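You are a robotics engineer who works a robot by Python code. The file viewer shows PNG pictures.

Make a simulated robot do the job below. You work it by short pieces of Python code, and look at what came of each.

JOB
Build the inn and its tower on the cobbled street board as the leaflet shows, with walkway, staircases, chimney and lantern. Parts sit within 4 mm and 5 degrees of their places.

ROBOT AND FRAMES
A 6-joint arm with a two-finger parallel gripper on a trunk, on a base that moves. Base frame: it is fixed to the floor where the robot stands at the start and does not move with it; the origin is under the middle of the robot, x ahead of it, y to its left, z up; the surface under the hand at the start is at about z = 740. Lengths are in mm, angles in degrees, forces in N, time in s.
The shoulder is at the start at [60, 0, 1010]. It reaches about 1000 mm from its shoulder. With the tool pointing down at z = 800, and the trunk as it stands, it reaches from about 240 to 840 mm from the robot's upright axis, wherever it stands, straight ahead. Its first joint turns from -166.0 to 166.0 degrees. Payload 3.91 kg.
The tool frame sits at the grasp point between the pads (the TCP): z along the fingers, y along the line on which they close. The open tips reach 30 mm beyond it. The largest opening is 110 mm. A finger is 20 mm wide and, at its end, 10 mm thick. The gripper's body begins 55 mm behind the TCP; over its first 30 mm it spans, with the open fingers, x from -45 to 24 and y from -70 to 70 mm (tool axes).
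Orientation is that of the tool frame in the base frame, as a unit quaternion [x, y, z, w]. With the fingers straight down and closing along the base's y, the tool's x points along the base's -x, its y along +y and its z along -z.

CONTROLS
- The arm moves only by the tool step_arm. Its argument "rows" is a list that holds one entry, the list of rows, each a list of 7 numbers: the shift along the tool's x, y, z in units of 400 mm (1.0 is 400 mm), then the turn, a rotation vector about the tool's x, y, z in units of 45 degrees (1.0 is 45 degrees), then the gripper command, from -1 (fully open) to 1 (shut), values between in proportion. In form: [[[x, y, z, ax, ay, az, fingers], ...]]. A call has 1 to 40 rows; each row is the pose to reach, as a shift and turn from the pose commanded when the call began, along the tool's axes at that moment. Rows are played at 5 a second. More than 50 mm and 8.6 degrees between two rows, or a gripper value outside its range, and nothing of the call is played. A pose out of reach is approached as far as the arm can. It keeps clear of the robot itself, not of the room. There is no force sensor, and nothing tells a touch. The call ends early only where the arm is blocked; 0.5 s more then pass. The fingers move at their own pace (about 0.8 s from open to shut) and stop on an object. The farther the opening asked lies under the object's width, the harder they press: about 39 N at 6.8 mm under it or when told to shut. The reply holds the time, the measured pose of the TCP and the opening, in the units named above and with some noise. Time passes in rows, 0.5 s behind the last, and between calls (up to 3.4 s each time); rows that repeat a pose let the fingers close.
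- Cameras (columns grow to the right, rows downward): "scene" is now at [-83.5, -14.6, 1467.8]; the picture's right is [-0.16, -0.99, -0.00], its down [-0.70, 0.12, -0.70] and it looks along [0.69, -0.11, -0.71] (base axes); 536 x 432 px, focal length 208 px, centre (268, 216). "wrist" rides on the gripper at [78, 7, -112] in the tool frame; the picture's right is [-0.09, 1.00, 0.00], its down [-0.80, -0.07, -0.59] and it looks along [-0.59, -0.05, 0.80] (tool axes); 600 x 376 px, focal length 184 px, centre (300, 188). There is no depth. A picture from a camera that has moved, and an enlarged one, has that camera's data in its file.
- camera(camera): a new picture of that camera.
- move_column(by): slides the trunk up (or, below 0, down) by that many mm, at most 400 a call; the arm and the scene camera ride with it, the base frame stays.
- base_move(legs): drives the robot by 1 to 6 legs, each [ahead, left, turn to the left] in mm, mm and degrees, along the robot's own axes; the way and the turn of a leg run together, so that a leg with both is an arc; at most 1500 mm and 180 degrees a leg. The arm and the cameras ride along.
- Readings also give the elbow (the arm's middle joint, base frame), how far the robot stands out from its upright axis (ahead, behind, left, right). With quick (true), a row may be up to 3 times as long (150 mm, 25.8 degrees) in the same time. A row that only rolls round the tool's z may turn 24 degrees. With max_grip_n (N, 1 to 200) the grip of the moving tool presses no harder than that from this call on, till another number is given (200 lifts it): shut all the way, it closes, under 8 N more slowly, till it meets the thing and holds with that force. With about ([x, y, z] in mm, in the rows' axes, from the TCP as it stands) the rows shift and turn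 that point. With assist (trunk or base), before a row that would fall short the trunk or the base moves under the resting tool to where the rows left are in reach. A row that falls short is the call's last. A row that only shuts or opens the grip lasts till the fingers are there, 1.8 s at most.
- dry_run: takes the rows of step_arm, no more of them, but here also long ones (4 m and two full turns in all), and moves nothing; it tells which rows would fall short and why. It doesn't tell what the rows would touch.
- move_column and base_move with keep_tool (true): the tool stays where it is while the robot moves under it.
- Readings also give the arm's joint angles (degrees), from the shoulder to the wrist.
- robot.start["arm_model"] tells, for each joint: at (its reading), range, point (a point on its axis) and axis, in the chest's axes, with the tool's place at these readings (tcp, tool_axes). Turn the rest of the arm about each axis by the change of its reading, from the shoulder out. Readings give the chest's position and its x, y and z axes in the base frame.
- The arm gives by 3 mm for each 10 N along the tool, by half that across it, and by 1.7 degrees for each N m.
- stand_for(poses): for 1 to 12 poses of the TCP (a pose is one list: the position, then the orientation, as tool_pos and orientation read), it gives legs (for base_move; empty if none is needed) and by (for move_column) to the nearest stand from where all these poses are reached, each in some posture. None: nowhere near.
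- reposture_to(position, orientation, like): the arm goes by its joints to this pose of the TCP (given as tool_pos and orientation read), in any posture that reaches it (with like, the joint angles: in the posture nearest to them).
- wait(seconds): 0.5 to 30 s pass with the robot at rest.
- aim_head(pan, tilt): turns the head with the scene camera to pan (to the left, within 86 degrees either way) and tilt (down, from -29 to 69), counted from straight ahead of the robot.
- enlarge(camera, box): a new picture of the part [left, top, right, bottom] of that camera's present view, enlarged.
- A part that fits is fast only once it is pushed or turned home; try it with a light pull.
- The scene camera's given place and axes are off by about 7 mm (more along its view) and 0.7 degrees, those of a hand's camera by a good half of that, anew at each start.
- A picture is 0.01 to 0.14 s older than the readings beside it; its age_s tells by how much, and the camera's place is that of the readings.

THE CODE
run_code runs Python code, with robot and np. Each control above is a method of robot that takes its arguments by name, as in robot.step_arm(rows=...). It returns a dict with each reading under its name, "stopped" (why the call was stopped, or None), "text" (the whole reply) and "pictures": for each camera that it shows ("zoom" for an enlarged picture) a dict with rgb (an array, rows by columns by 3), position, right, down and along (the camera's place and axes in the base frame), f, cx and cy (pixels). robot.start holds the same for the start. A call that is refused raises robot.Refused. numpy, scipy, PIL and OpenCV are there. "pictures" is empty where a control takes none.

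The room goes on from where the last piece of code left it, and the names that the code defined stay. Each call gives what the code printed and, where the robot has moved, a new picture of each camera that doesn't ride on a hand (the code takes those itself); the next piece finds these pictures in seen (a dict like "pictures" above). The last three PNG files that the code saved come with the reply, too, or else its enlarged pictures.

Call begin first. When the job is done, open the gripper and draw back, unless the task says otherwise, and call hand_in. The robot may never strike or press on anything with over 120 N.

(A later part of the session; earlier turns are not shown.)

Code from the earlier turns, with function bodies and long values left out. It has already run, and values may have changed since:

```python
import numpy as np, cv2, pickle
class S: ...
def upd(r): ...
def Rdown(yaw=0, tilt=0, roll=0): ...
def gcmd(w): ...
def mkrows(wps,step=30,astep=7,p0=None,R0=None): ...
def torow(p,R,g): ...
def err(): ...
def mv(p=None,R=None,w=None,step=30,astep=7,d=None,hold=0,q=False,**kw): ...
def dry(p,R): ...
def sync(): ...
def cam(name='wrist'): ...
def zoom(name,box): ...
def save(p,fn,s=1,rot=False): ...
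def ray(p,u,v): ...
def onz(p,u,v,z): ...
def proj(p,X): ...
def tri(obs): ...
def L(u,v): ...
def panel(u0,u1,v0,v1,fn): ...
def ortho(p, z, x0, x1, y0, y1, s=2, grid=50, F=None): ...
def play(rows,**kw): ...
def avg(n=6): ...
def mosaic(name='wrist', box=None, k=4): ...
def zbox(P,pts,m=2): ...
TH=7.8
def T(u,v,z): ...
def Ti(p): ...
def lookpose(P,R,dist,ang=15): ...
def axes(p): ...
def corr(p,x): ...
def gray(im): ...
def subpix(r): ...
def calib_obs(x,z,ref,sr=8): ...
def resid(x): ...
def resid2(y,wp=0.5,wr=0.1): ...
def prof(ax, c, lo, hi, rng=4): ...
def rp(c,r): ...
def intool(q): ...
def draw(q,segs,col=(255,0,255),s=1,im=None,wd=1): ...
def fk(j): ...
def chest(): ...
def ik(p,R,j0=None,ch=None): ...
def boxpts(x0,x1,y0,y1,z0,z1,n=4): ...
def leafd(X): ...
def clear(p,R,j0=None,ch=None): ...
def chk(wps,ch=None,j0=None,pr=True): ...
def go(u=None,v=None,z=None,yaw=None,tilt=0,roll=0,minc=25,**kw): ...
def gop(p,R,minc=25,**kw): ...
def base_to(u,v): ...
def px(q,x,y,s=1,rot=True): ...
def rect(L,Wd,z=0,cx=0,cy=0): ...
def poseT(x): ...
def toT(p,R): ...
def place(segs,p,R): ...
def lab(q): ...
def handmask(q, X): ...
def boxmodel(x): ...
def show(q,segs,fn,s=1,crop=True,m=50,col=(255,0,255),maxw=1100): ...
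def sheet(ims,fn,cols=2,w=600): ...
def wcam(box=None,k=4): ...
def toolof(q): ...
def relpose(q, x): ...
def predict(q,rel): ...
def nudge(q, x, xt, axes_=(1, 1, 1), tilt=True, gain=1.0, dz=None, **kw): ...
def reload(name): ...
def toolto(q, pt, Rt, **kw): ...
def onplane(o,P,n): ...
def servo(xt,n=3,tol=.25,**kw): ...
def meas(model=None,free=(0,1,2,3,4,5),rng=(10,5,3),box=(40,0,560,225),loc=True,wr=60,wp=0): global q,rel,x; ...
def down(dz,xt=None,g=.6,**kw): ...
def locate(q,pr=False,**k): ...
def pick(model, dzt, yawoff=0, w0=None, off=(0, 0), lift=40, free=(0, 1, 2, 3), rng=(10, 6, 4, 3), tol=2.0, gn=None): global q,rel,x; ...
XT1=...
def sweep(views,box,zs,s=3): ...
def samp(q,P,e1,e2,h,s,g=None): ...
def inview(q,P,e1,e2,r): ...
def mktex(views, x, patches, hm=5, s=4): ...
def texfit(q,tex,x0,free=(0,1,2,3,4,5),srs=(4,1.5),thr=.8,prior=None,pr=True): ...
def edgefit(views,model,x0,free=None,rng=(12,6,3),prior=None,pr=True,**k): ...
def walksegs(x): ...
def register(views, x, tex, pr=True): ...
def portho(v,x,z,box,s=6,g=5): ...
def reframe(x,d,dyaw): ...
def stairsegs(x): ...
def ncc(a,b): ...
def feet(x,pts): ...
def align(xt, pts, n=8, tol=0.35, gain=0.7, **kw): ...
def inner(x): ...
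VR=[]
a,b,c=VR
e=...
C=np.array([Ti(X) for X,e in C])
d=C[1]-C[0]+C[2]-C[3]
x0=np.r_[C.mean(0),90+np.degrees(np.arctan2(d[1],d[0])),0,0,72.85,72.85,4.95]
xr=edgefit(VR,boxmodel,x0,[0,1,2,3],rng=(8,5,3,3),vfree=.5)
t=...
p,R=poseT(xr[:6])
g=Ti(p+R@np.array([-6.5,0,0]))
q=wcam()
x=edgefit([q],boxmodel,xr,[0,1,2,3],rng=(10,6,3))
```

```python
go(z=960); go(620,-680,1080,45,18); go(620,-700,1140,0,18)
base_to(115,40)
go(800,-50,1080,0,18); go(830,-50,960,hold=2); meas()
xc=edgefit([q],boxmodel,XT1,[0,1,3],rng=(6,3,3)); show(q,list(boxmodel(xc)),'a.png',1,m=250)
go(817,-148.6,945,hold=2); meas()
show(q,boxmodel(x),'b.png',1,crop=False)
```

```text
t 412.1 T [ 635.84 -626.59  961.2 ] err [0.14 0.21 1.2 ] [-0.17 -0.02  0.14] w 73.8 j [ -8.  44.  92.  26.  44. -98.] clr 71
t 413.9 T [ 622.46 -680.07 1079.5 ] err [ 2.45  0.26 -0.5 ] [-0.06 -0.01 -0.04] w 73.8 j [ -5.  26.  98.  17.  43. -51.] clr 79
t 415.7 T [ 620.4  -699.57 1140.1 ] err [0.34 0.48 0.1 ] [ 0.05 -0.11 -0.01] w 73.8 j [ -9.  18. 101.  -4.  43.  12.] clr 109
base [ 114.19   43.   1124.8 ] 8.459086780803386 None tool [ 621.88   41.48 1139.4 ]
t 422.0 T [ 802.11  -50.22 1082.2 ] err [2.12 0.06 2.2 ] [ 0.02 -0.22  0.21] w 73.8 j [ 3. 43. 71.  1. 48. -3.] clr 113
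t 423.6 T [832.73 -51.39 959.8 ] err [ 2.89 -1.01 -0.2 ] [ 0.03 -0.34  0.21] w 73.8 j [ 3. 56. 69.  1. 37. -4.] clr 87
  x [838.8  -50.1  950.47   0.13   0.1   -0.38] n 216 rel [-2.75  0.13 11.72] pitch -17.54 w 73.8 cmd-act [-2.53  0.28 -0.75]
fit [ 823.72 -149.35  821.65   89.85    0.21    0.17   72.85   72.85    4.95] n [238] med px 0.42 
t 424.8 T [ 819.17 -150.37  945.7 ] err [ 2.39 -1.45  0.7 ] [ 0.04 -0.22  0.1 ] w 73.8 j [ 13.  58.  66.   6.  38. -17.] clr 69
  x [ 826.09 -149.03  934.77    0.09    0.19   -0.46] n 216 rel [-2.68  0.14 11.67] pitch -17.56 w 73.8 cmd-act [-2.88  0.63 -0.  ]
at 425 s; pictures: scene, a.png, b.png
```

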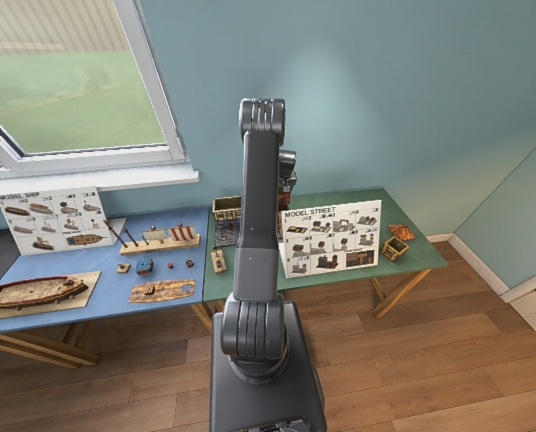

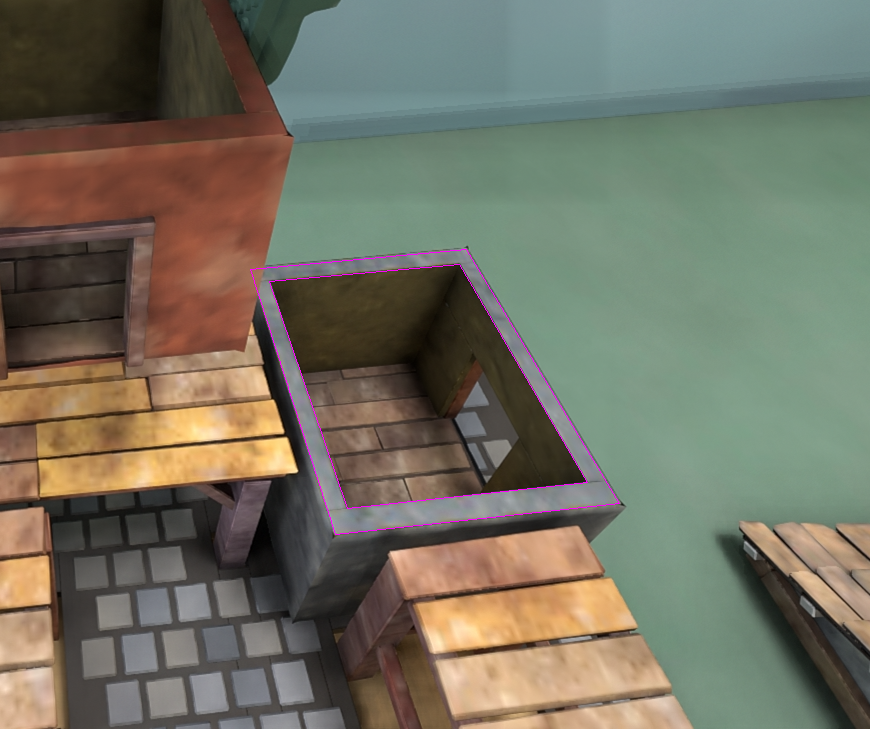

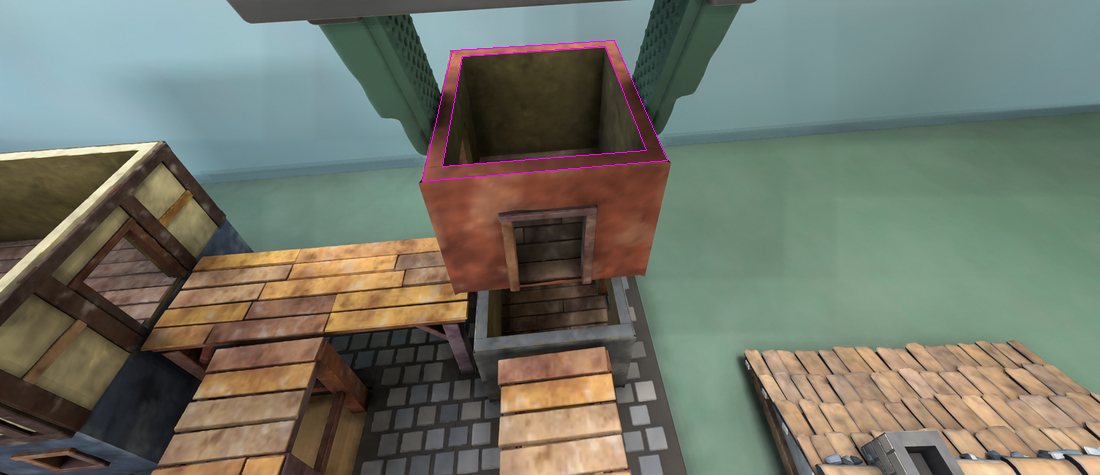

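```python
TF=[(31,31,-70),(31,-31,-70),(-31,31,-70),(-31,-31,-70)]
xt=np.array([823.5,-148.95,905,-0.2,0,0]); servo(xt,1)
xt[2]=895; m=align(xt,TF,tol=.45)
def towsegs(x): return list(boxmodel(x))+list(place(rect(73.8,73.8,-65.8)[1:2]+[((-36.9,s*36.9,0),(-36.9,s*36.9,-65.8)) for s in(-1,1)],*poseT(x[:6])))
xg0=XT1.copy(); xg0[:2]=xt[:2]
show(q,towsegs(x),'a.png',1.8,m=60)
```

```text
nudge [ -2.5    0.15 -29.72] [-0.25  0.43 -0.29]
  x [ 822.96 -149.32  904.44   -0.39    0.36    0.  ] n 216 rel [-2.76  0.16 11.79] pitch -17.51 w 73.8 cmd-act [-2.23  1.06  0.45]
  off [-0.54 -0.37 -0.56 -0.19  0.36  0.  ]
  nudge [ 0.38  0.29 -9.44] [-0.25 -0.03  0.13]
  x [ 823.32 -148.36  896.2    -0.38   -0.1     0.18] n 216 rel [-2.81  0.18 11.88] pitch -17.48 w 73.8 cmd-act [-2.18  0.33 -0.84]
  nudge [ 0.1  -0.44 -1.22] [ 0.09 -0.12  0.13]
  x [ 824.36 -149.04  894.02   -0.35   -0.06    0.23] n 213 rel [-2.8   0.16 11.87] pitch -17.48 w 73.8 cmd-act [-3.14  0.56  0.13]
  nudge [-0.63  0.04  0.96] [ 0.06 -0.16  0.1 ]
  x [ 823.24 -148.64  895.36    0.13   -0.14   -0.28] n 216 rel [-2.79  0.16 11.84] pitch -17.50 w 73.8 cmd-act [-2.57  0.24 -0.17]
  aligned: max 0.33 [0.08 0.15 0.36]
at 429 s; pictures: scene, a.png
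```

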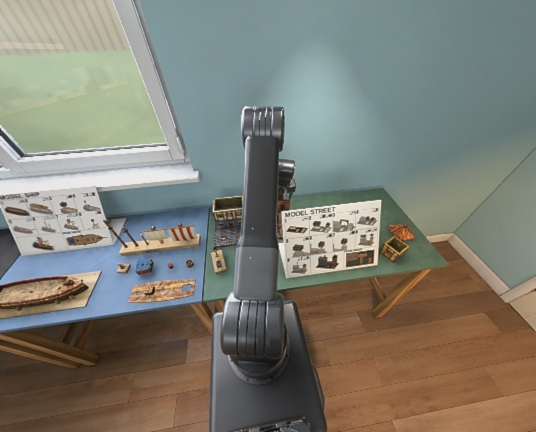

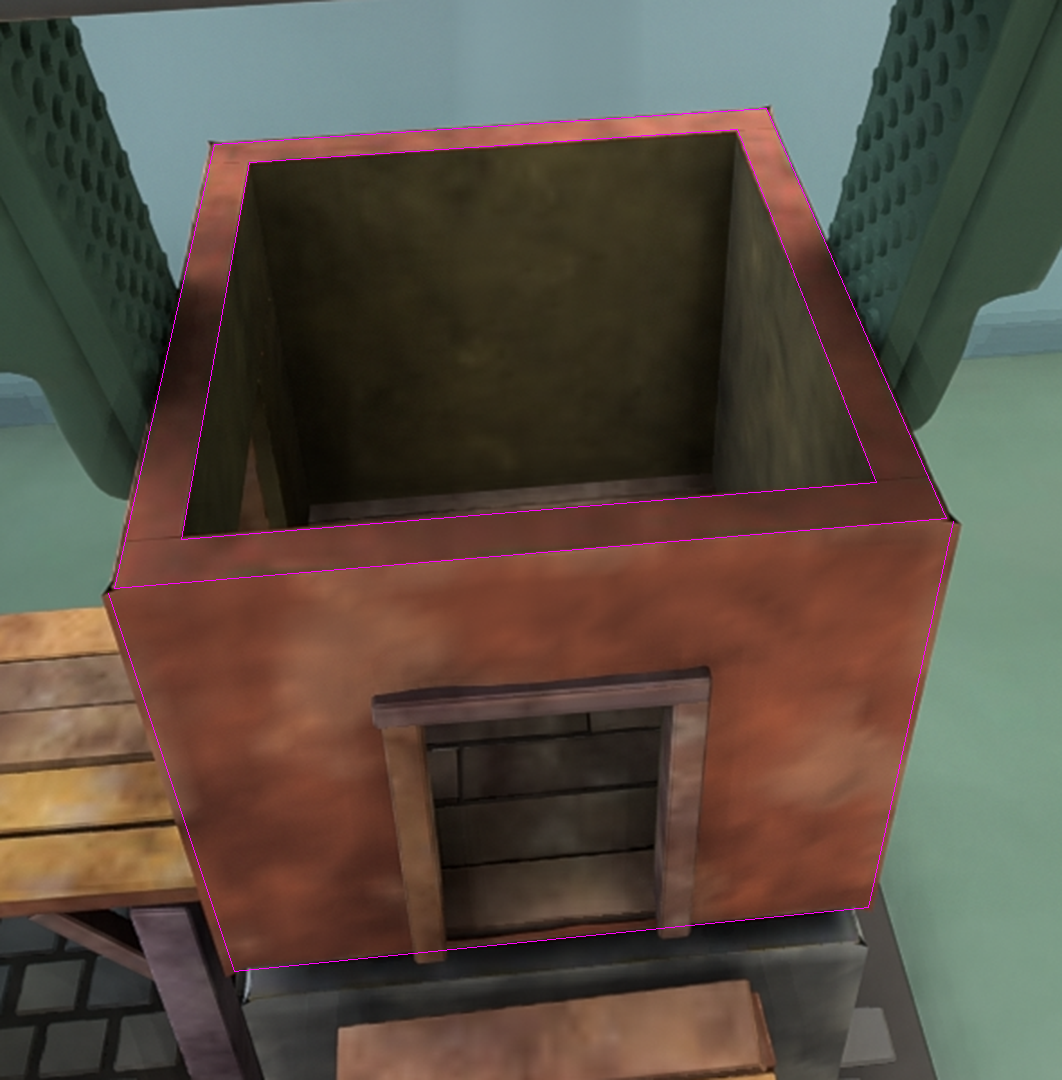

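```python
for i in range(6):
    a=down(2.5)
    if a<1.2: break
if x[2]<889.3:
    down(2)
    mv(d=[0,0,3.5],q=True); mv(w=100,hold=4,q=True); go(z=945,step=15,hold=2)
    q=locate(wcam([40,0,560,225]),True); x=edgefit([q],boxmodel,x,[0,1,2,3,4,5],rng=(8,4,3)); XT2=x.copy()
show(q,towsegs(x),'a.png',1.3,m=150)
```

```text
x [ 823.35 -148.61  892.74    0.13   -0.09   -0.23] n 216 rel [-2.78  0.16 11.83] pitch -17.50 w 73.8 cmd-act [-2.7   0.23 -0.04]
  down 2.5 -> 2.62
  x [ 823.42 -149.22  889.93    0.16   -0.03   -0.18] n 216 rel [-2.81  0.17 11.88] pitch -17.48 w 73.8 cmd-act [-2.74  0.85  0.22]
  down 2.5 -> 2.81
  x [ 823.2  -148.93  887.21    0.18    0.01   -0.19] n 215 rel [-2.81  0.17 11.87] pitch -17.48 w 73.8 cmd-act [-2.52  0.57  0.45]
  down 2.5 -> 2.72
  x [ 823.24 -148.9   887.16    0.18   -0.03   -0.18] n 216 rel [-2.81  0.17 11.88] pitch -17.48 w 73.8 cmd-act [-2.56  0.53 -2.02]
  down 2.5 -> 0.04
  x [ 823.29 -149.    887.13    0.19    0.02   -0.17] n 215 rel [-2.81  0.17 11.87] pitch -17.48 w 73.8 cmd-act [-2.62  0.64 -3.98]
  down 2.0 -> 0.03
t 435.7 T [ 816.13 -149.75  945.2 ] err [ 1.93 -0.94  0.2 ] [ 0.03 -0.01 -0.03] w 99.6 j [ 13.  58.  66.   6.  38. -16.] clr 55
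loc n 65 d [-0.07  0.08 -1.04] [ 0.23 -0.04 -0.03] med px 0.19
fit [ 822.16 -148.82  888.59    0.09    0.24    0.39   72.85   72.85    4.95] n [240] med px 0.51
at 436 s; pictures: scene, a.png
```

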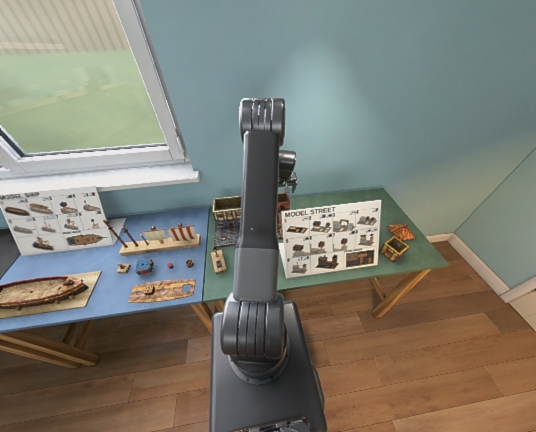

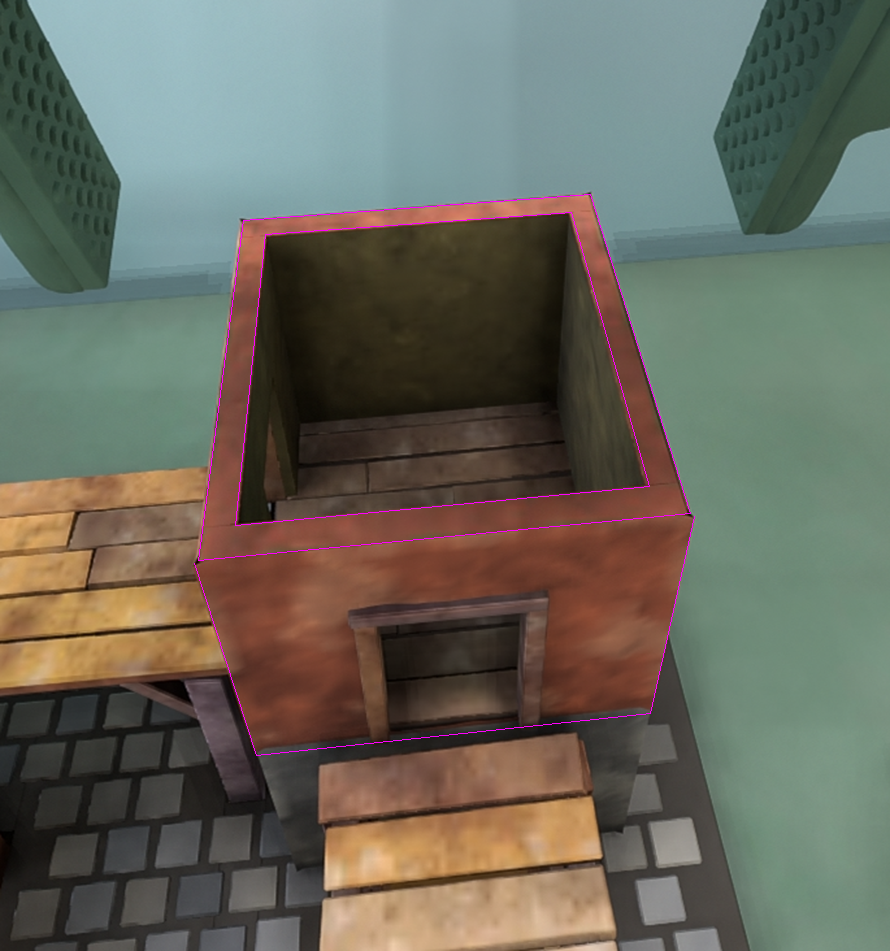

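```python
V2=[q]
go(800,-120,1000,0,0); go(810,-100,970,-45,0,hold=2); V2.append(locate(wcam([40,0,560,225]),True))
go(823,-120,970,-100,0,hold=2); V2.append(locate(wcam([40,0,560,225]),True))
go(823,-140,970,0,0); go(823,-140,970,90,0,hold=2); V2.append(locate(wcam([40,0,560,225]),True))
XT2=edgefit(V2[1:],boxmodel,XT2,[0,1,2,3,6,7,8],rng=(8,4,3,3))
for v in V2: edgefit([v],boxmodel,XT2,[0,1,2,3],rng=(4,3))
show(V2[2],towsegs(XT2),'a.png',1,m=150)
go(780,-100,1080,45); go(620,0,1140,0,w=110)
base_to(70,-720)
```

```text
t 436.8 T [ 801.95 -121.36 1001.7 ] err [ 2.12 -1.08  1.7 ] [ 0.11  0.12 -0.12] w 99.6 j [ 9. 57. 57.  0. 66. -9.] clr 81
t 438.6 T [ 812.24 -101.47  971.3 ] err [ 2.42 -1.15  1.3 ] [ 0.07  0.22 -0.14] w 99.6 j [ 8. 60. 56.  0. 64. 38.] clr 107
loc n 206 d [0.26 0.36 0.44] [-0.12  0.17 -0.07] med px 0.13
t 440.7 T [ 824.63 -121.54  970.  ] err [ 1.83 -1.3   0.  ] [ 0.24 -0.09 -0.31] w 99.6 j [ 9. 62. 52.  0. 66. 92.] clr 120
loc n 267 d [-0.   -0.47 -0.2 ] [ 0.09  0.15 -0.05] med px 0.11
t 444.3 T [ 825.89 -141.09  970.2 ] err [ 3.01 -0.69  0.2 ] [ 0.24 -0.1  -0.12] w 99.6 j [ 11.  63.  50.   0.  67. -10.] clr 111
t 447.4 T [ 826.09 -141.12  969.9 ] err [ 3.21 -0.69 -0.1 ] [ 0.23  0.26 -0.26] w 99.6 j [  11.   63.   50.    0.   67. -100.] clr 109
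loc n 301 d [-1.15  1.37 -0.91] [-0.04  0.12  0.07] med px 0.09
fit [ 823.17 -148.34  887.94    0.12    0.24    0.39   72.8    72.94    5.11] n [232, 239, 234] med px 0.31 
fit [ 822.03 -148.78  888.65    0.15    0.24    0.39   72.8    72.94    5.11] n [240] med px 0.33 
fit [ 823.27 -147.81  888.38    0.06    0.24    0.39   72.8    72.94    5.11] n [232] med px 0.15 
fit [ 823.11 -148.34  888.03    0.11    0.24    0.39   72.8    72.94    5.11] n [239] med px 0.15 
fit [ 823.12 -148.35  887.84    0.18    0.24    0.39   72.8    72.94    5.11] n [234] med px 0.16 
t 449.3 T [ 781.83  -99.53 1080.9 ] err [1.75 0.72 0.9 ] [-0.   -0.   -0.18] w 99.6 j [  8.  49.  59.   0.  72. -52.] clr 115
t 451.1 T [ 622.05   -0.02 1139.6 ] err [ 2.04  0.26 -0.4 ] [-0.11 -0.12 -0.23] w 110.0 j [-3. 24. 89. -0. 66.  4.] clr 101
base [  71.7 -721.1 1124.5] 8.911264260896928 None tool [ 578.84 -757.57 1139.6 ]
at 455 s; pictures: scene, a.png
```

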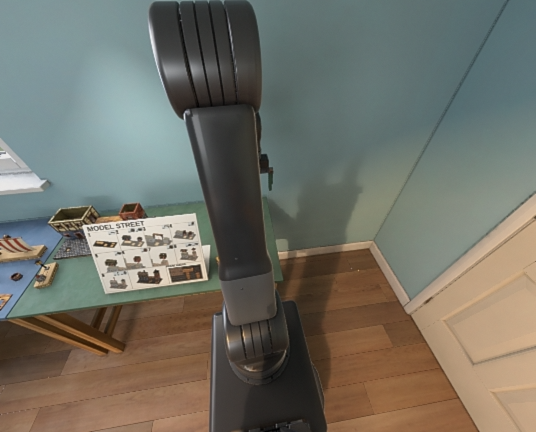

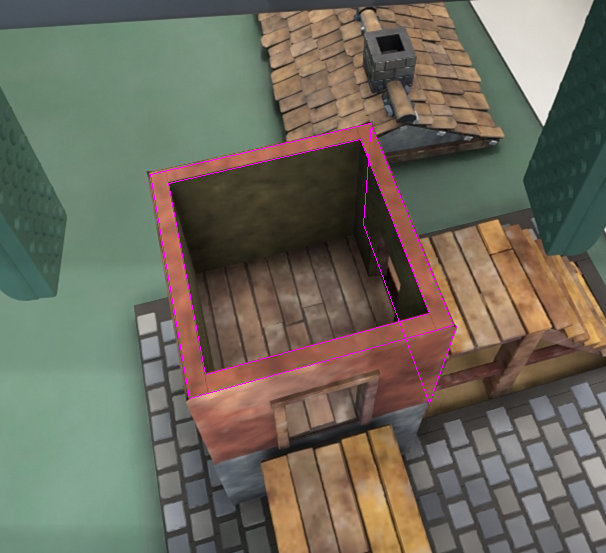

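```python
VY=[]
go(520,-680,1080,0); go(520,-670,930,0,hold=1); VY.append(wcam())
go(515,-660,910,80,hold=1); VY.append(wcam())
go(515,-660,910,150,hold=1); VY.append(wcam())
sheet([np.rot90(v['rgb'],2) for v in VY],'a.png',1,800)
```

```text
t 457.1 T [ 521.06 -680.51 1080.  ] err [ 1.12 -0.36  0.  ] [-0.11 -0.12 -0.12] w 110.0 j [-14.  23. 103.  -0.  53.  16.] clr 120
t 458.9 T [ 520.44 -671.04  929.3 ] err [ 0.58 -0.97 -0.7 ] [-0.22 -0.13 -0.12] w 110.0 j [-16.  43. 108.  -0.  29.  17.] clr 68
t 461.8 T [ 516.18 -662.38  909.5 ] err [ 1.49 -2.2  -0.5 ] [-0.08  0.08 -0.07] w 110.0 j [-17.  46. 109.  -0.  26. -62.] clr 71
t 464.4 T [ 515.81 -662.13  909.  ] err [ 1.09 -2.   -1.  ] [-0.2   0.16 -0.06] w 110.0 j [ -17.   46.  109.   -0.   26. -131.] clr 62
at 464 s; pictures: scene, a.png
```

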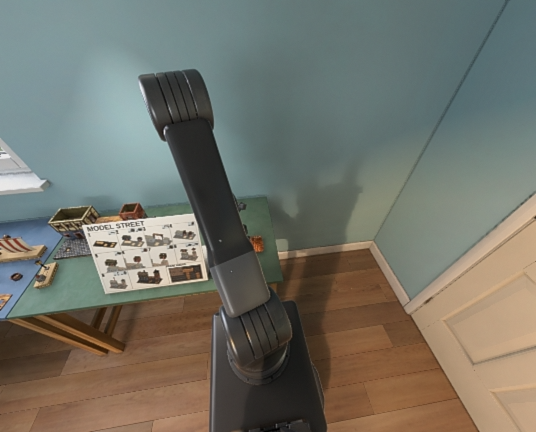

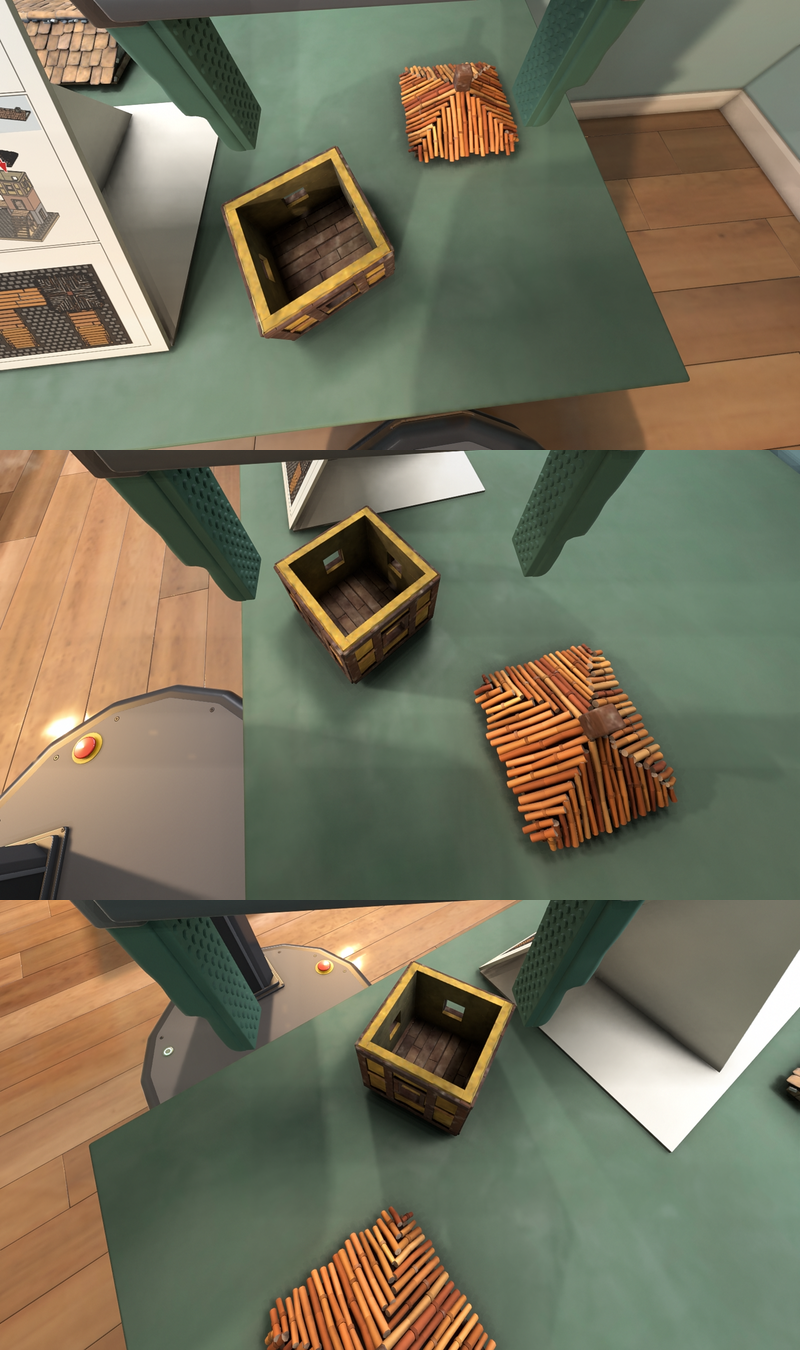

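```python
a,b,c=VY
C=[tri([px(a,235,209,.5),px(b,365,516-450,.5),px(c,502,1006-900,.5)]),tri([px(a,329,158,.5),px(b,425,577-450,.5),px(c,465,1086-900,.5)]),tri([px(a,378,248,.5),px(b,346,636-450,.5),px(c,370,1040-900,.5)]),tri([px(a,270,316,.5),px(b,288,565-450,.5),px(c,418,971-900,.5)])]
for X,e in C: print(Ti(X),e)
C=np.array([Ti(X) for X,e in C]); d=C[0]-C[1]+C[3]-C[2]
x0=np.r_[C.mean(0),np.degrees(np.arctan2(d[1],d[0])),0,0,62.85,62.85]
xy=edgefit(VY,inner,x0,[0,1,2,3],rng=(8,5,3,3),vfree=.5)
p,R=poseT(xy[:6]); g=Ti(p+R@np.array([-6.5,0,0]))
m=chk([(T(g[0],g[1],z),Rdown(TH+xy[3],18)) for z in (900,850,822)])
go(g[0],g[1]-30,910,xy[3],18,w=98); go(g[0],g[1],900); go(z=xy[2]+42,hold=2,minc=20)
q=wcam(); x=edgefit([q],inner,xy,[0,1,2,3],rng=(10,6,3)); print(x[:3]-xy[:3])
show(q,inner(x),'a.png',1,m=200)
if np.abs(x[:2]-xy[:2]).max()<4 and S.O[0][0].sum()>90:
    pick(inner,10,0,18,off=(-6.5,0))
show(q,inner(x),'b.png',.8,m=250)
```

```text
[ 518.78 -576.85  811.76] [0.3, 0.8, 0.6]
[ 545.44 -633.03  812.19] [1.3, 2.4, 1.6]
[ 489.72 -660.45  813.07] [0.6, 0.8, 0.4]
[ 462.5  -603.07  810.09] [0.1, 0.1, 0.1]
fit [ 504.43 -618.48  811.46  115.81    0.      0.     62.85   62.85] n [120, 120, 120] med px 0.06 dv [0.16 0.13 0.27]
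[ 507.26 -624.34  900.  ] j [ -12.   49.  101.   29.   38. -127.] e 0.0 {'upper': 395, 'fore': 100, 'wrist': 100, 'hand': 46}
[ 507.26 -624.34  850.  ] j [ -12.   56.   99.   33.   34. -132.] e 0.0 {'upper': 360, 'fore': 69, 'wrist': 69, 'hand': 42}
[ 507.26 -624.34  822.  ] j [ -12.   60.   98.   35.   31. -135.] e 0.0 {'upper': 337, 'fore': 58, 'wrist': 58, 'hand': 42}
t 466.1 T [ 507.56 -655.35  909.  ] err [ 0.43 -0.96 -1.  ] [-0.12 -0.16 -0.28] w 97.9 j [  -8.   47.  102.   27.   40. -129.] clr 64
t 466.9 T [ 508.7  -625.63  898.9 ] err [ 1.6  -1.08 -1.1 ] [-0.15 -0.3  -0.03] w 97.9 j [ -12.   48.  101.   29.   38. -126.] clr 46
t 467.7 T [ 508.32 -625.47  851.4 ] err [ 1.2  -0.98 -2.06] [-0.16 -0.27 -0.18] w 97.9 j [ -12.   55.  100.   33.   33. -132.] clr 42
fit [ 504.27 -618.27  812.13  115.89    0.      0.     62.85   62.85] n [120] med px 0.06 
[-0.16  0.22  0.67]
t 468.8 T [ 507.77 -624.29  821.7 ] err [ 2.2  -0.79 -1.92] [-0.16 -0.27 -0.29] w 97.9 j [ -12.   60.   98.   36.   31. -135.] clr 41
fit [ 504.72 -618.62  811.49  115.77    0.      0.     62.85   62.85] n [120] med px 0.07 
before closing [-0.6   0.66  0.88]
fit [ 505.16 -619.11  811.16  115.78    0.      0.     62.85   62.85] n [120] med px 0.14 
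closed [-2.91  0.16 12.8 ] 73.9 roll 0.10 pitch -17.51
t 472.5 T [ 507.43 -623.84  861.4 ] err [ 1.8  -0.39 -2.22] [-0.25  0.01 -0.09] w 73.9 j [ -12.   54.  100.   32.   34. -130.] clr 42
  x [ 505.1  -618.18  850.36  115.82    0.02    0.23] n 120 rel [-2.96  0.15 12.86] pitch -17.42 w 73.9 cmd-act [-2.49  0.98  1.92]
at 473 s; pictures: scene, a.png, b.png
```

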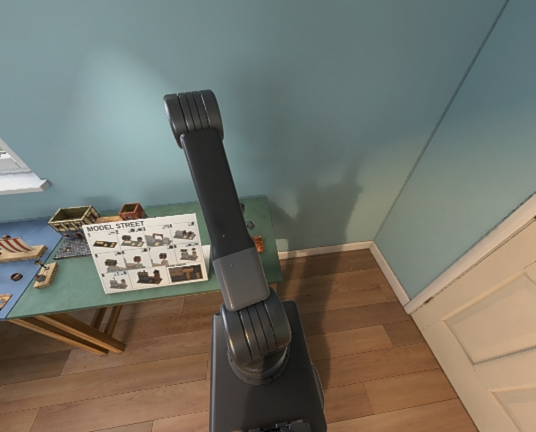

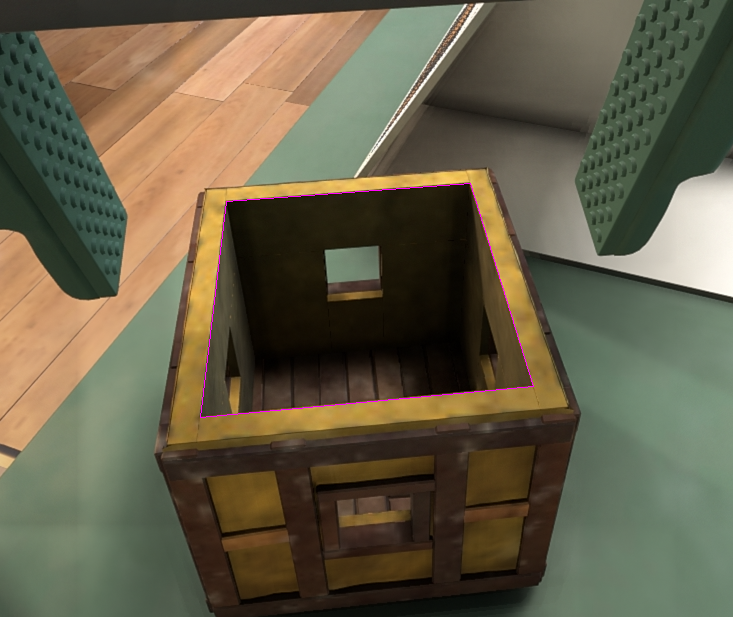

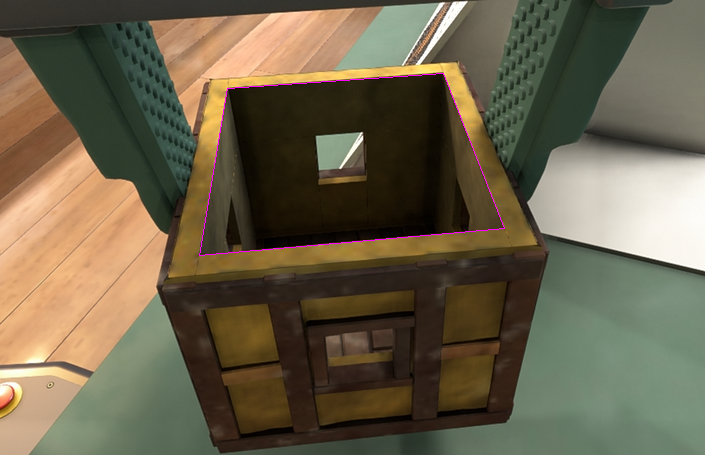

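```python
go(510,-650,960); go(580,-700,1140,70,18)
base_to(115,20)
go(760,-120,1140,90,18); go(823,-154.5,1060); go(z=1010,hold=2); meas(inner)
xt=np.array([823.2,-148.4,972,90.1,0,0]); servo(xt,1,model=inner)
xt[2]=961; m=align(xt,TF,tol=.45,model=inner)
show(q,list(inner(x))+list(boxmodel(XT2)),'a.png',1,m=250)
```

```text
t 473.8 T [ 512.01 -650.81  958.7 ] err [ 2.1  -0.53 -1.3 ] [-0.21 -0.12 -0.27] w 73.9 j [  -9.   40.  102.   24.   46. -124.] clr 54
t 475.7 T [ 578.9  -701.86 1140.  ] err [-0.83 -1.99  0.  ] [-0.    0.09  0.22] w 73.9 j [ -2.  23.  90.  19.  62. -76.] clr 92
base [ 121.72   17.64 1124.  ] 7.833546351793835 None tool [ 631.1    27.71 1139.1 ]
t 482.3 T [ 756.48 -118.77 1139.4 ] err [-3.65  0.75 -0.6 ] [ 0.03  0.02 -0.16] w 73.9 j [  13.   44.   56.   18.   84. -106.] clr 114
t 483.6 T [ 820.07 -154.12 1060.3 ] err [-2.95 -0.02  0.3 ] [ 0.01  0.04 -0.24] w 73.9 j [  15.   58.   44.   18.   84. -108.] clr 121
t 484.4 T [ 821.06 -154.26 1010.3 ] err [-1.95 -0.02  0.3 ] [ 0.01  0.04 -0.24] w 73.9 j [  15.   61.   46.   18.   79. -109.] clr 133
  x [ 821.41 -146.11  998.87   90.      0.2     0.14] n 120 rel [-2.93  0.14 12.78] pitch -17.44 w 73.9 cmd-act [ 1.44 -1.67 -0.12]
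  nudge [  1.77  -2.25 -26.84] [-0.18 -0.17  0.1 ]
  x [ 823.06 -148.41  972.39   90.      0.19    0.19] n 120 rel [-2.94  0.14 12.78] pitch -17.44 w 73.9 cmd-act [ 1.55 -1.62 -0.5 ]
  off [-0.14 -0.01  0.39 -0.1   0.19  0.19]
  nudge [  0.08   0.03 -11.38] [-0.12 -0.15  0.07]
  x [ 822.93 -148.21  961.33   90.5    -0.33   -0.23] n 120 rel [-2.94  0.14 12.78] pitch -17.44 w 73.9 cmd-act [ 1.79 -1.89 -0.87]
  aligned: max 0.44 [ 0.01 -0.22  0.34]
at 487 s; pictures: scene, a.png
```

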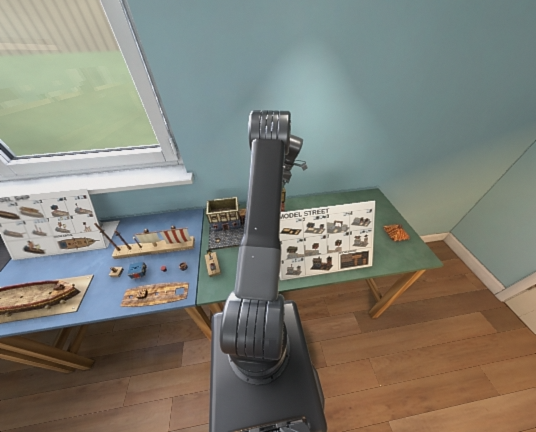

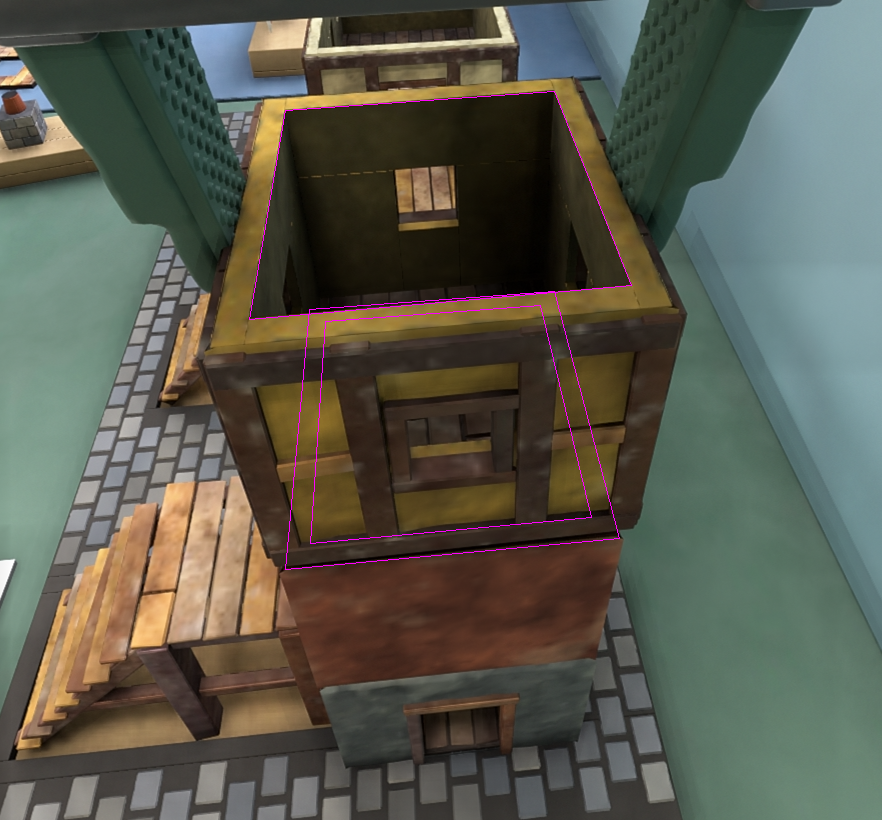

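```python
for i in range(6):
    a=down(2.5,model=inner)
    if a<1.2: break
if x[2]<955:
    down(2,model=inner)
    mv(d=[0,0,3.5],q=True); mv(w=100,hold=4,q=True); go(z=1030,step=15,hold=2)
    V3=[locate(wcam([40,0,560,225]),True)]
    go(815,-130,1030,0,0); go(815,-110,1030,-80,0,hold=2); V3.append(locate(wcam([40,0,560,225]),True))
    go(790,-100,1040,-30,0,hold=2); V3.append(locate(wcam([40,0,560,225]),True))
    x[4:6]=0; XT3=edgefit(V3,inner,x,[0,1,2,3,4,5,6,7],rng=(8,4,3)); q=V3[1]; x=XT3
show(q,list(inner(x)),'a.png',1,m=250)
```

```text
x [ 823.18 -148.48  958.66   90.51   -0.33   -0.19] n 120 rel [-2.94  0.14 12.79] pitch -17.43 w 73.9 cmd-act [ 1.53 -1.61 -0.71]
  down 2.5 -> 2.67
  x [ 823.09 -148.85  956.05   90.5    -0.28   -0.2 ] n 120 rel [-2.94  0.14 12.79] pitch -17.43 w 73.9 cmd-act [ 1.62 -1.23 -0.59]
  down 2.5 -> 2.61
  x [ 823.05 -148.88  953.93   90.51   -0.29   -0.27] n 120 rel [-2.95  0.14 12.8 ] pitch -17.43 w 73.9 cmd-act [ 1.68 -1.2  -0.98]
  down 2.5 -> 2.13
  x [ 823.09 -148.99  953.46   90.5    -0.04   -0.1 ] n 120 rel [-2.95  0.14 12.8 ] pitch -17.43 w 73.9 cmd-act [ 1.6  -1.04 -2.98]
  down 2.5 -> 0.47
  x [ 823.29 -148.94  953.38   90.5    -0.07    0.02] n 120 rel [-2.94  0.14 12.78] pitch -17.43 w 73.9 cmd-act [ 1.38 -1.11 -4.9 ]
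  down 2.0 -> 0.07
t 494.0 T [ 822.24 -155.23 1030.8 ] err [-2.79  1.12  0.8 ] [ 0.02 -0.06  0.03] w 99.8 j [  15.   60.   45.   17.   80. -109.] clr 133
loc n 388 d [-0.92  0.46 -0.09] [-0.03 -0.08 -0.  ] med px 0.07
t 497.2 T [ 810.95 -129.36 1030.3 ] err [-4.1   0.09  0.3 ] [-0.1  -0.24 -0.12] w 99.8 j [ 7. 55. 56. -0. 69. -7.] clr 136
t 500.2 T [ 812.72 -108.3  1030.  ] err [-2.49  1.37  0.  ] [-0.09  0.07 -0.23] w 99.8 j [ 6. 54. 57. -0. 69. 75.] clr 126
loc n 244 d [-0.1   0.37 -1.25] [-0.04  0.12 -0.06] med px 0.10
t 502.2 T [ 787.06  -99.64 1040.8 ] err [-2.96 -0.04  0.8 ] [-0.22  0.04 -0.06] w 99.8 j [ 5. 51. 62. -0. 67. 25.] clr 123
loc n 243 d [-0.16 -0.98 -0.54] [ 0.05 -0.01 -0.11] med px 0.14
fit [ 823.6  -149.65  953.72   90.41   -0.12   -0.03   62.77   62.72] n [120, 120, 120] med px 0.43
at 502 s; pictures: scene, a.png
```

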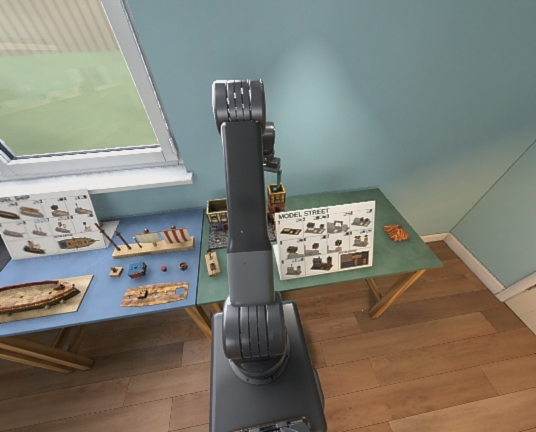

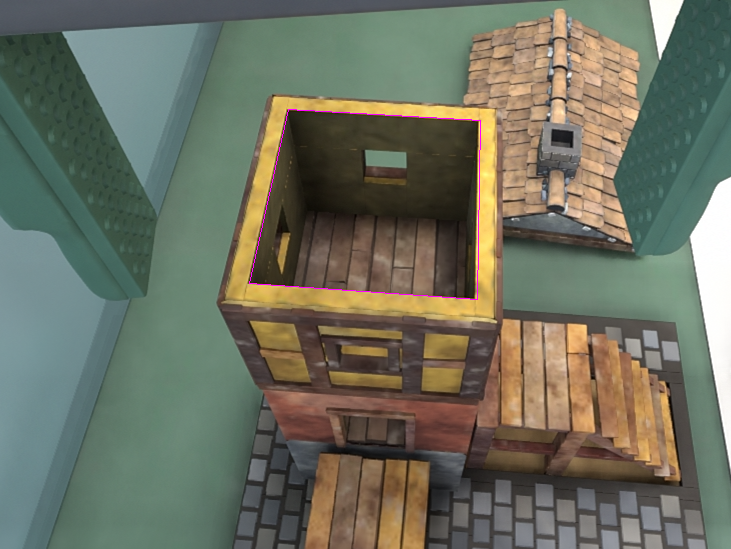

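```python
XT3[:4]=[823.35,-149.25,953.6,90.45]; XT3[4:6]=0
go(760,-100,1120,0,w=110); go(620,-50,1140,0)
base_to(125,-300)
VO=[]
go(760,-330,1120,90); go(770,-330,980,90,hold=2); VO.append(locate(wcam([40,0,560,225]),True))
go(770,-380,900,90,hold=2); VO.append(locate(wcam([40,0,560,225]),True))
go(770,-340,900,155,hold=2); VO.append(wcam([40,0,560,225]))
sheet([np.rot90(v['rgb'],2) for v in VO],'a.png',1,1040)
```

```text
t 503.7 T [ 758.77  -99.09 1120.6 ] err [-1.34  0.73  0.6 ] [ 0.13 -0.22 -0.  ] w 109.9 j [ 5. 42. 64.  0. 73. -5.] clr 137
t 505.3 T [ 616.42  -49.21 1141.3 ] err [-3.65  0.29  1.3 ] [-0.09 -0.35 -0.35] w 109.9 j [ 0. 23. 90. -0. 66.  0.] clr 104
base [ 124.4  -299.55 1123.8 ] 7.833546351793835 None tool [ 617.37 -365.77 1141.  ]
t 511.4 T [ 761.04 -330.85 1118.7 ] err [ 1.15 -0.7  -1.3 ] [-0.49 -0.03  0.31] w 109.9 j [ -3.  41.  66.  -0.  72. -87.] clr 95
t 512.9 T [ 770.33 -330.1   979.1 ] err [ 0.34 -0.05 -0.9 ] [-0.41  0.05  0.31] w 109.9 j [ -3.  52.  71.  -0.  56. -87.] clr 77
loc n 96 d [-0.83  1.17 -1.37] [-0.08  0.05  0.05] med px 0.08
t 514.4 T [ 770.71 -381.12  899.7 ] err [ 0.85 -1.02 -0.3 ] [-0.32 -0.02  0.31] w 109.9 j [  2.  60.  71.  -0.  49. -92.] clr 68
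loc n 34 d [ 0.71  1.03 -0.62] [ 0.02 -0.04 -0.03] med px 0.05
t 517.0 T [ 770.77 -340.15  899.7 ] err [ 0.78 -0.05 -0.3 ] [-0.23  0.03  0.18] w 109.9 j [  -2.   60.   71.   -0.   48. -153.] clr 64
at 517 s; pictures: scene, a.png
```

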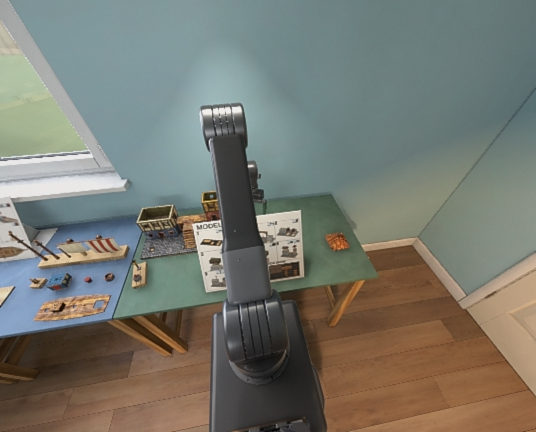

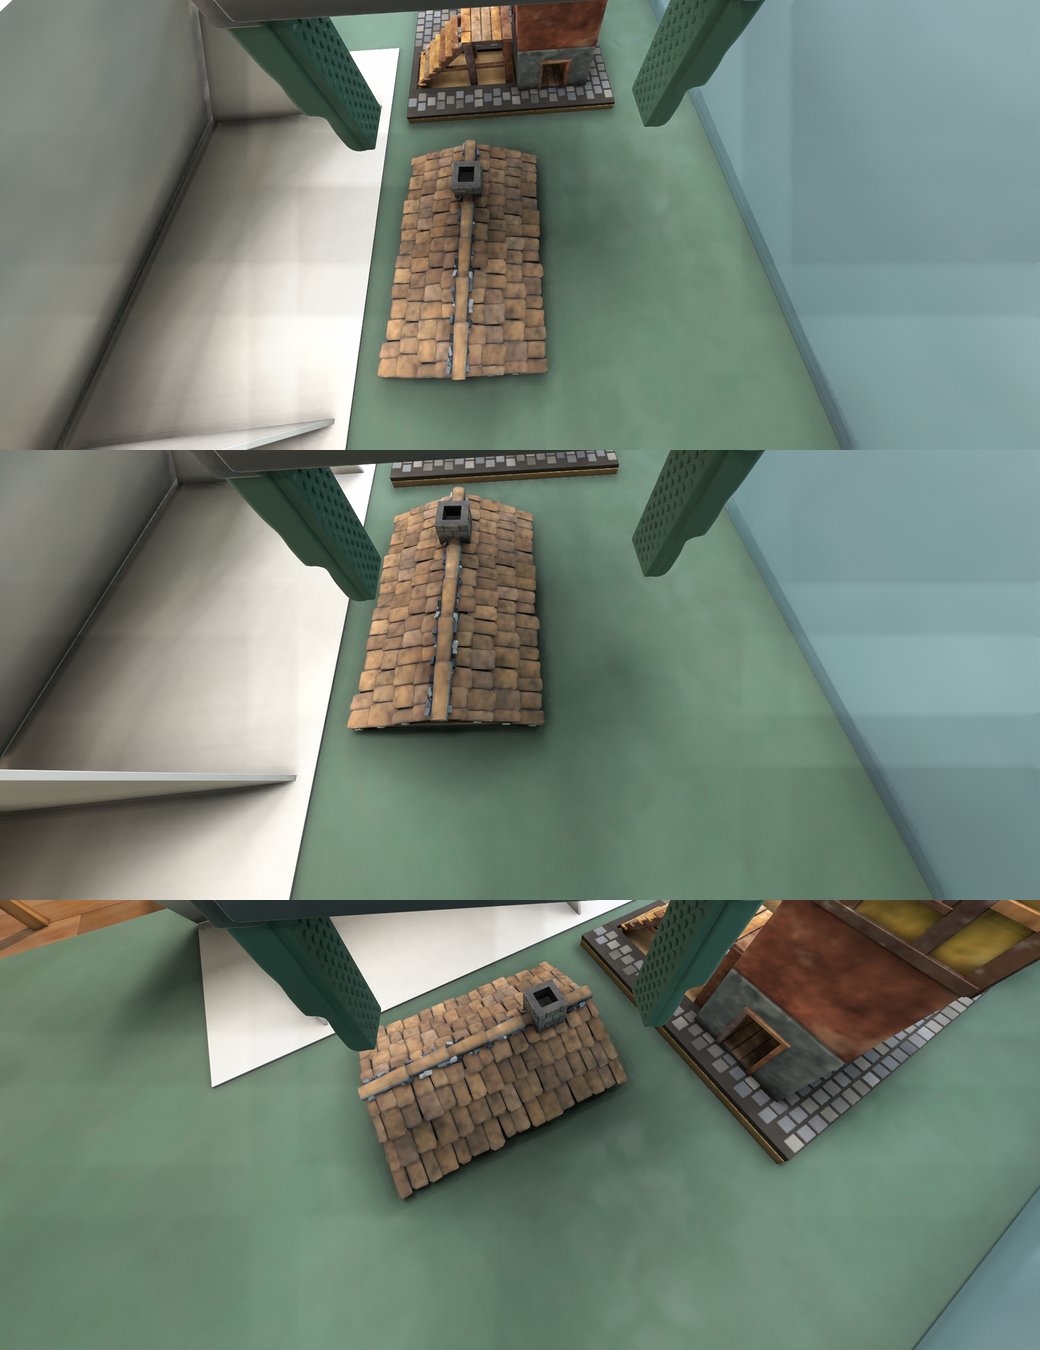

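```python
m=chk([(T(770,-470,900),Rdown(TH+90,20)),(T(750,-480,830),Rdown(TH+90,40))])
go(770,-400,900,90); go(770,-470,900,90,20); go(750,-480,830,90,40,hold=2)
G1=wcam([150,60,450,225],6); save(G1,'a.png',0.65,True)
go(770,-470,900,90,20)
a,b,c=VO
ch=[tri([px(a,453,162,.5),px(b,438,502-450,.5),px(c,550,979-900,.5)]),tri([px(a,480,162,.5),px(b,469,501-450,.5),px(c,566,1002-900,.5)])]
for X,e in ch: print(Ti(X),e)
print(sweep(VO,(705,730,-280,-255),np.arange(795,825,.25),5))
```

```text
[ 770. -470.  900.] j [  17.   65.   58.   21.   65. -117.] e 0.0 {'upper': 260, 'fore': 142, 'wrist': 108, 'hand': 68}
[ 750. -480.  830.] j [  24.   77.   49.   37.   76. -131.] e 0.0 {'upper': 197, 'fore': 71, 'wrist': 83, 'hand': 41}
t 519.6 T [ 770.57 -402.    900.6 ] err [ 0.84 -1.9   0.6 ] [ 0.23  0.26 -0.1 ] w 109.9 j [  4.  61.  70.   0.  50. -94.] clr 64
t 521.2 T [ 771.67 -470.58  901.  ] err [ 1.74 -0.35  1.  ] [-0.02  0.16  0.13] w 109.9 j [  17.   65.   58.   21.   65. -117.] clr 68
t 522.3 T [ 751.47 -481.74  830.7 ] err [ 1.7  -1.53  0.7 ] [ 0.22 -0.2   0.15] w 109.9 j [  24.   77.   49.   37.   76. -131.] clr 41
t 523.4 T [ 771.27 -469.82  900.9 ] err [1.24 0.35 0.9 ] [ 0.1  -0.24  0.14] w 109.9 j [  17.   65.   58.   21.   64. -118.] clr 54
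[ 725.47 -283.72  804.7 ] [0.7, 0.3, 0.6]
[ 747.59 -286.25  806.83] [0.5, 0.6, 0.3]
(np.float64(823.5), np.float64(0.07678447411636112))
at 523 s; pictures: scene, a.png
```

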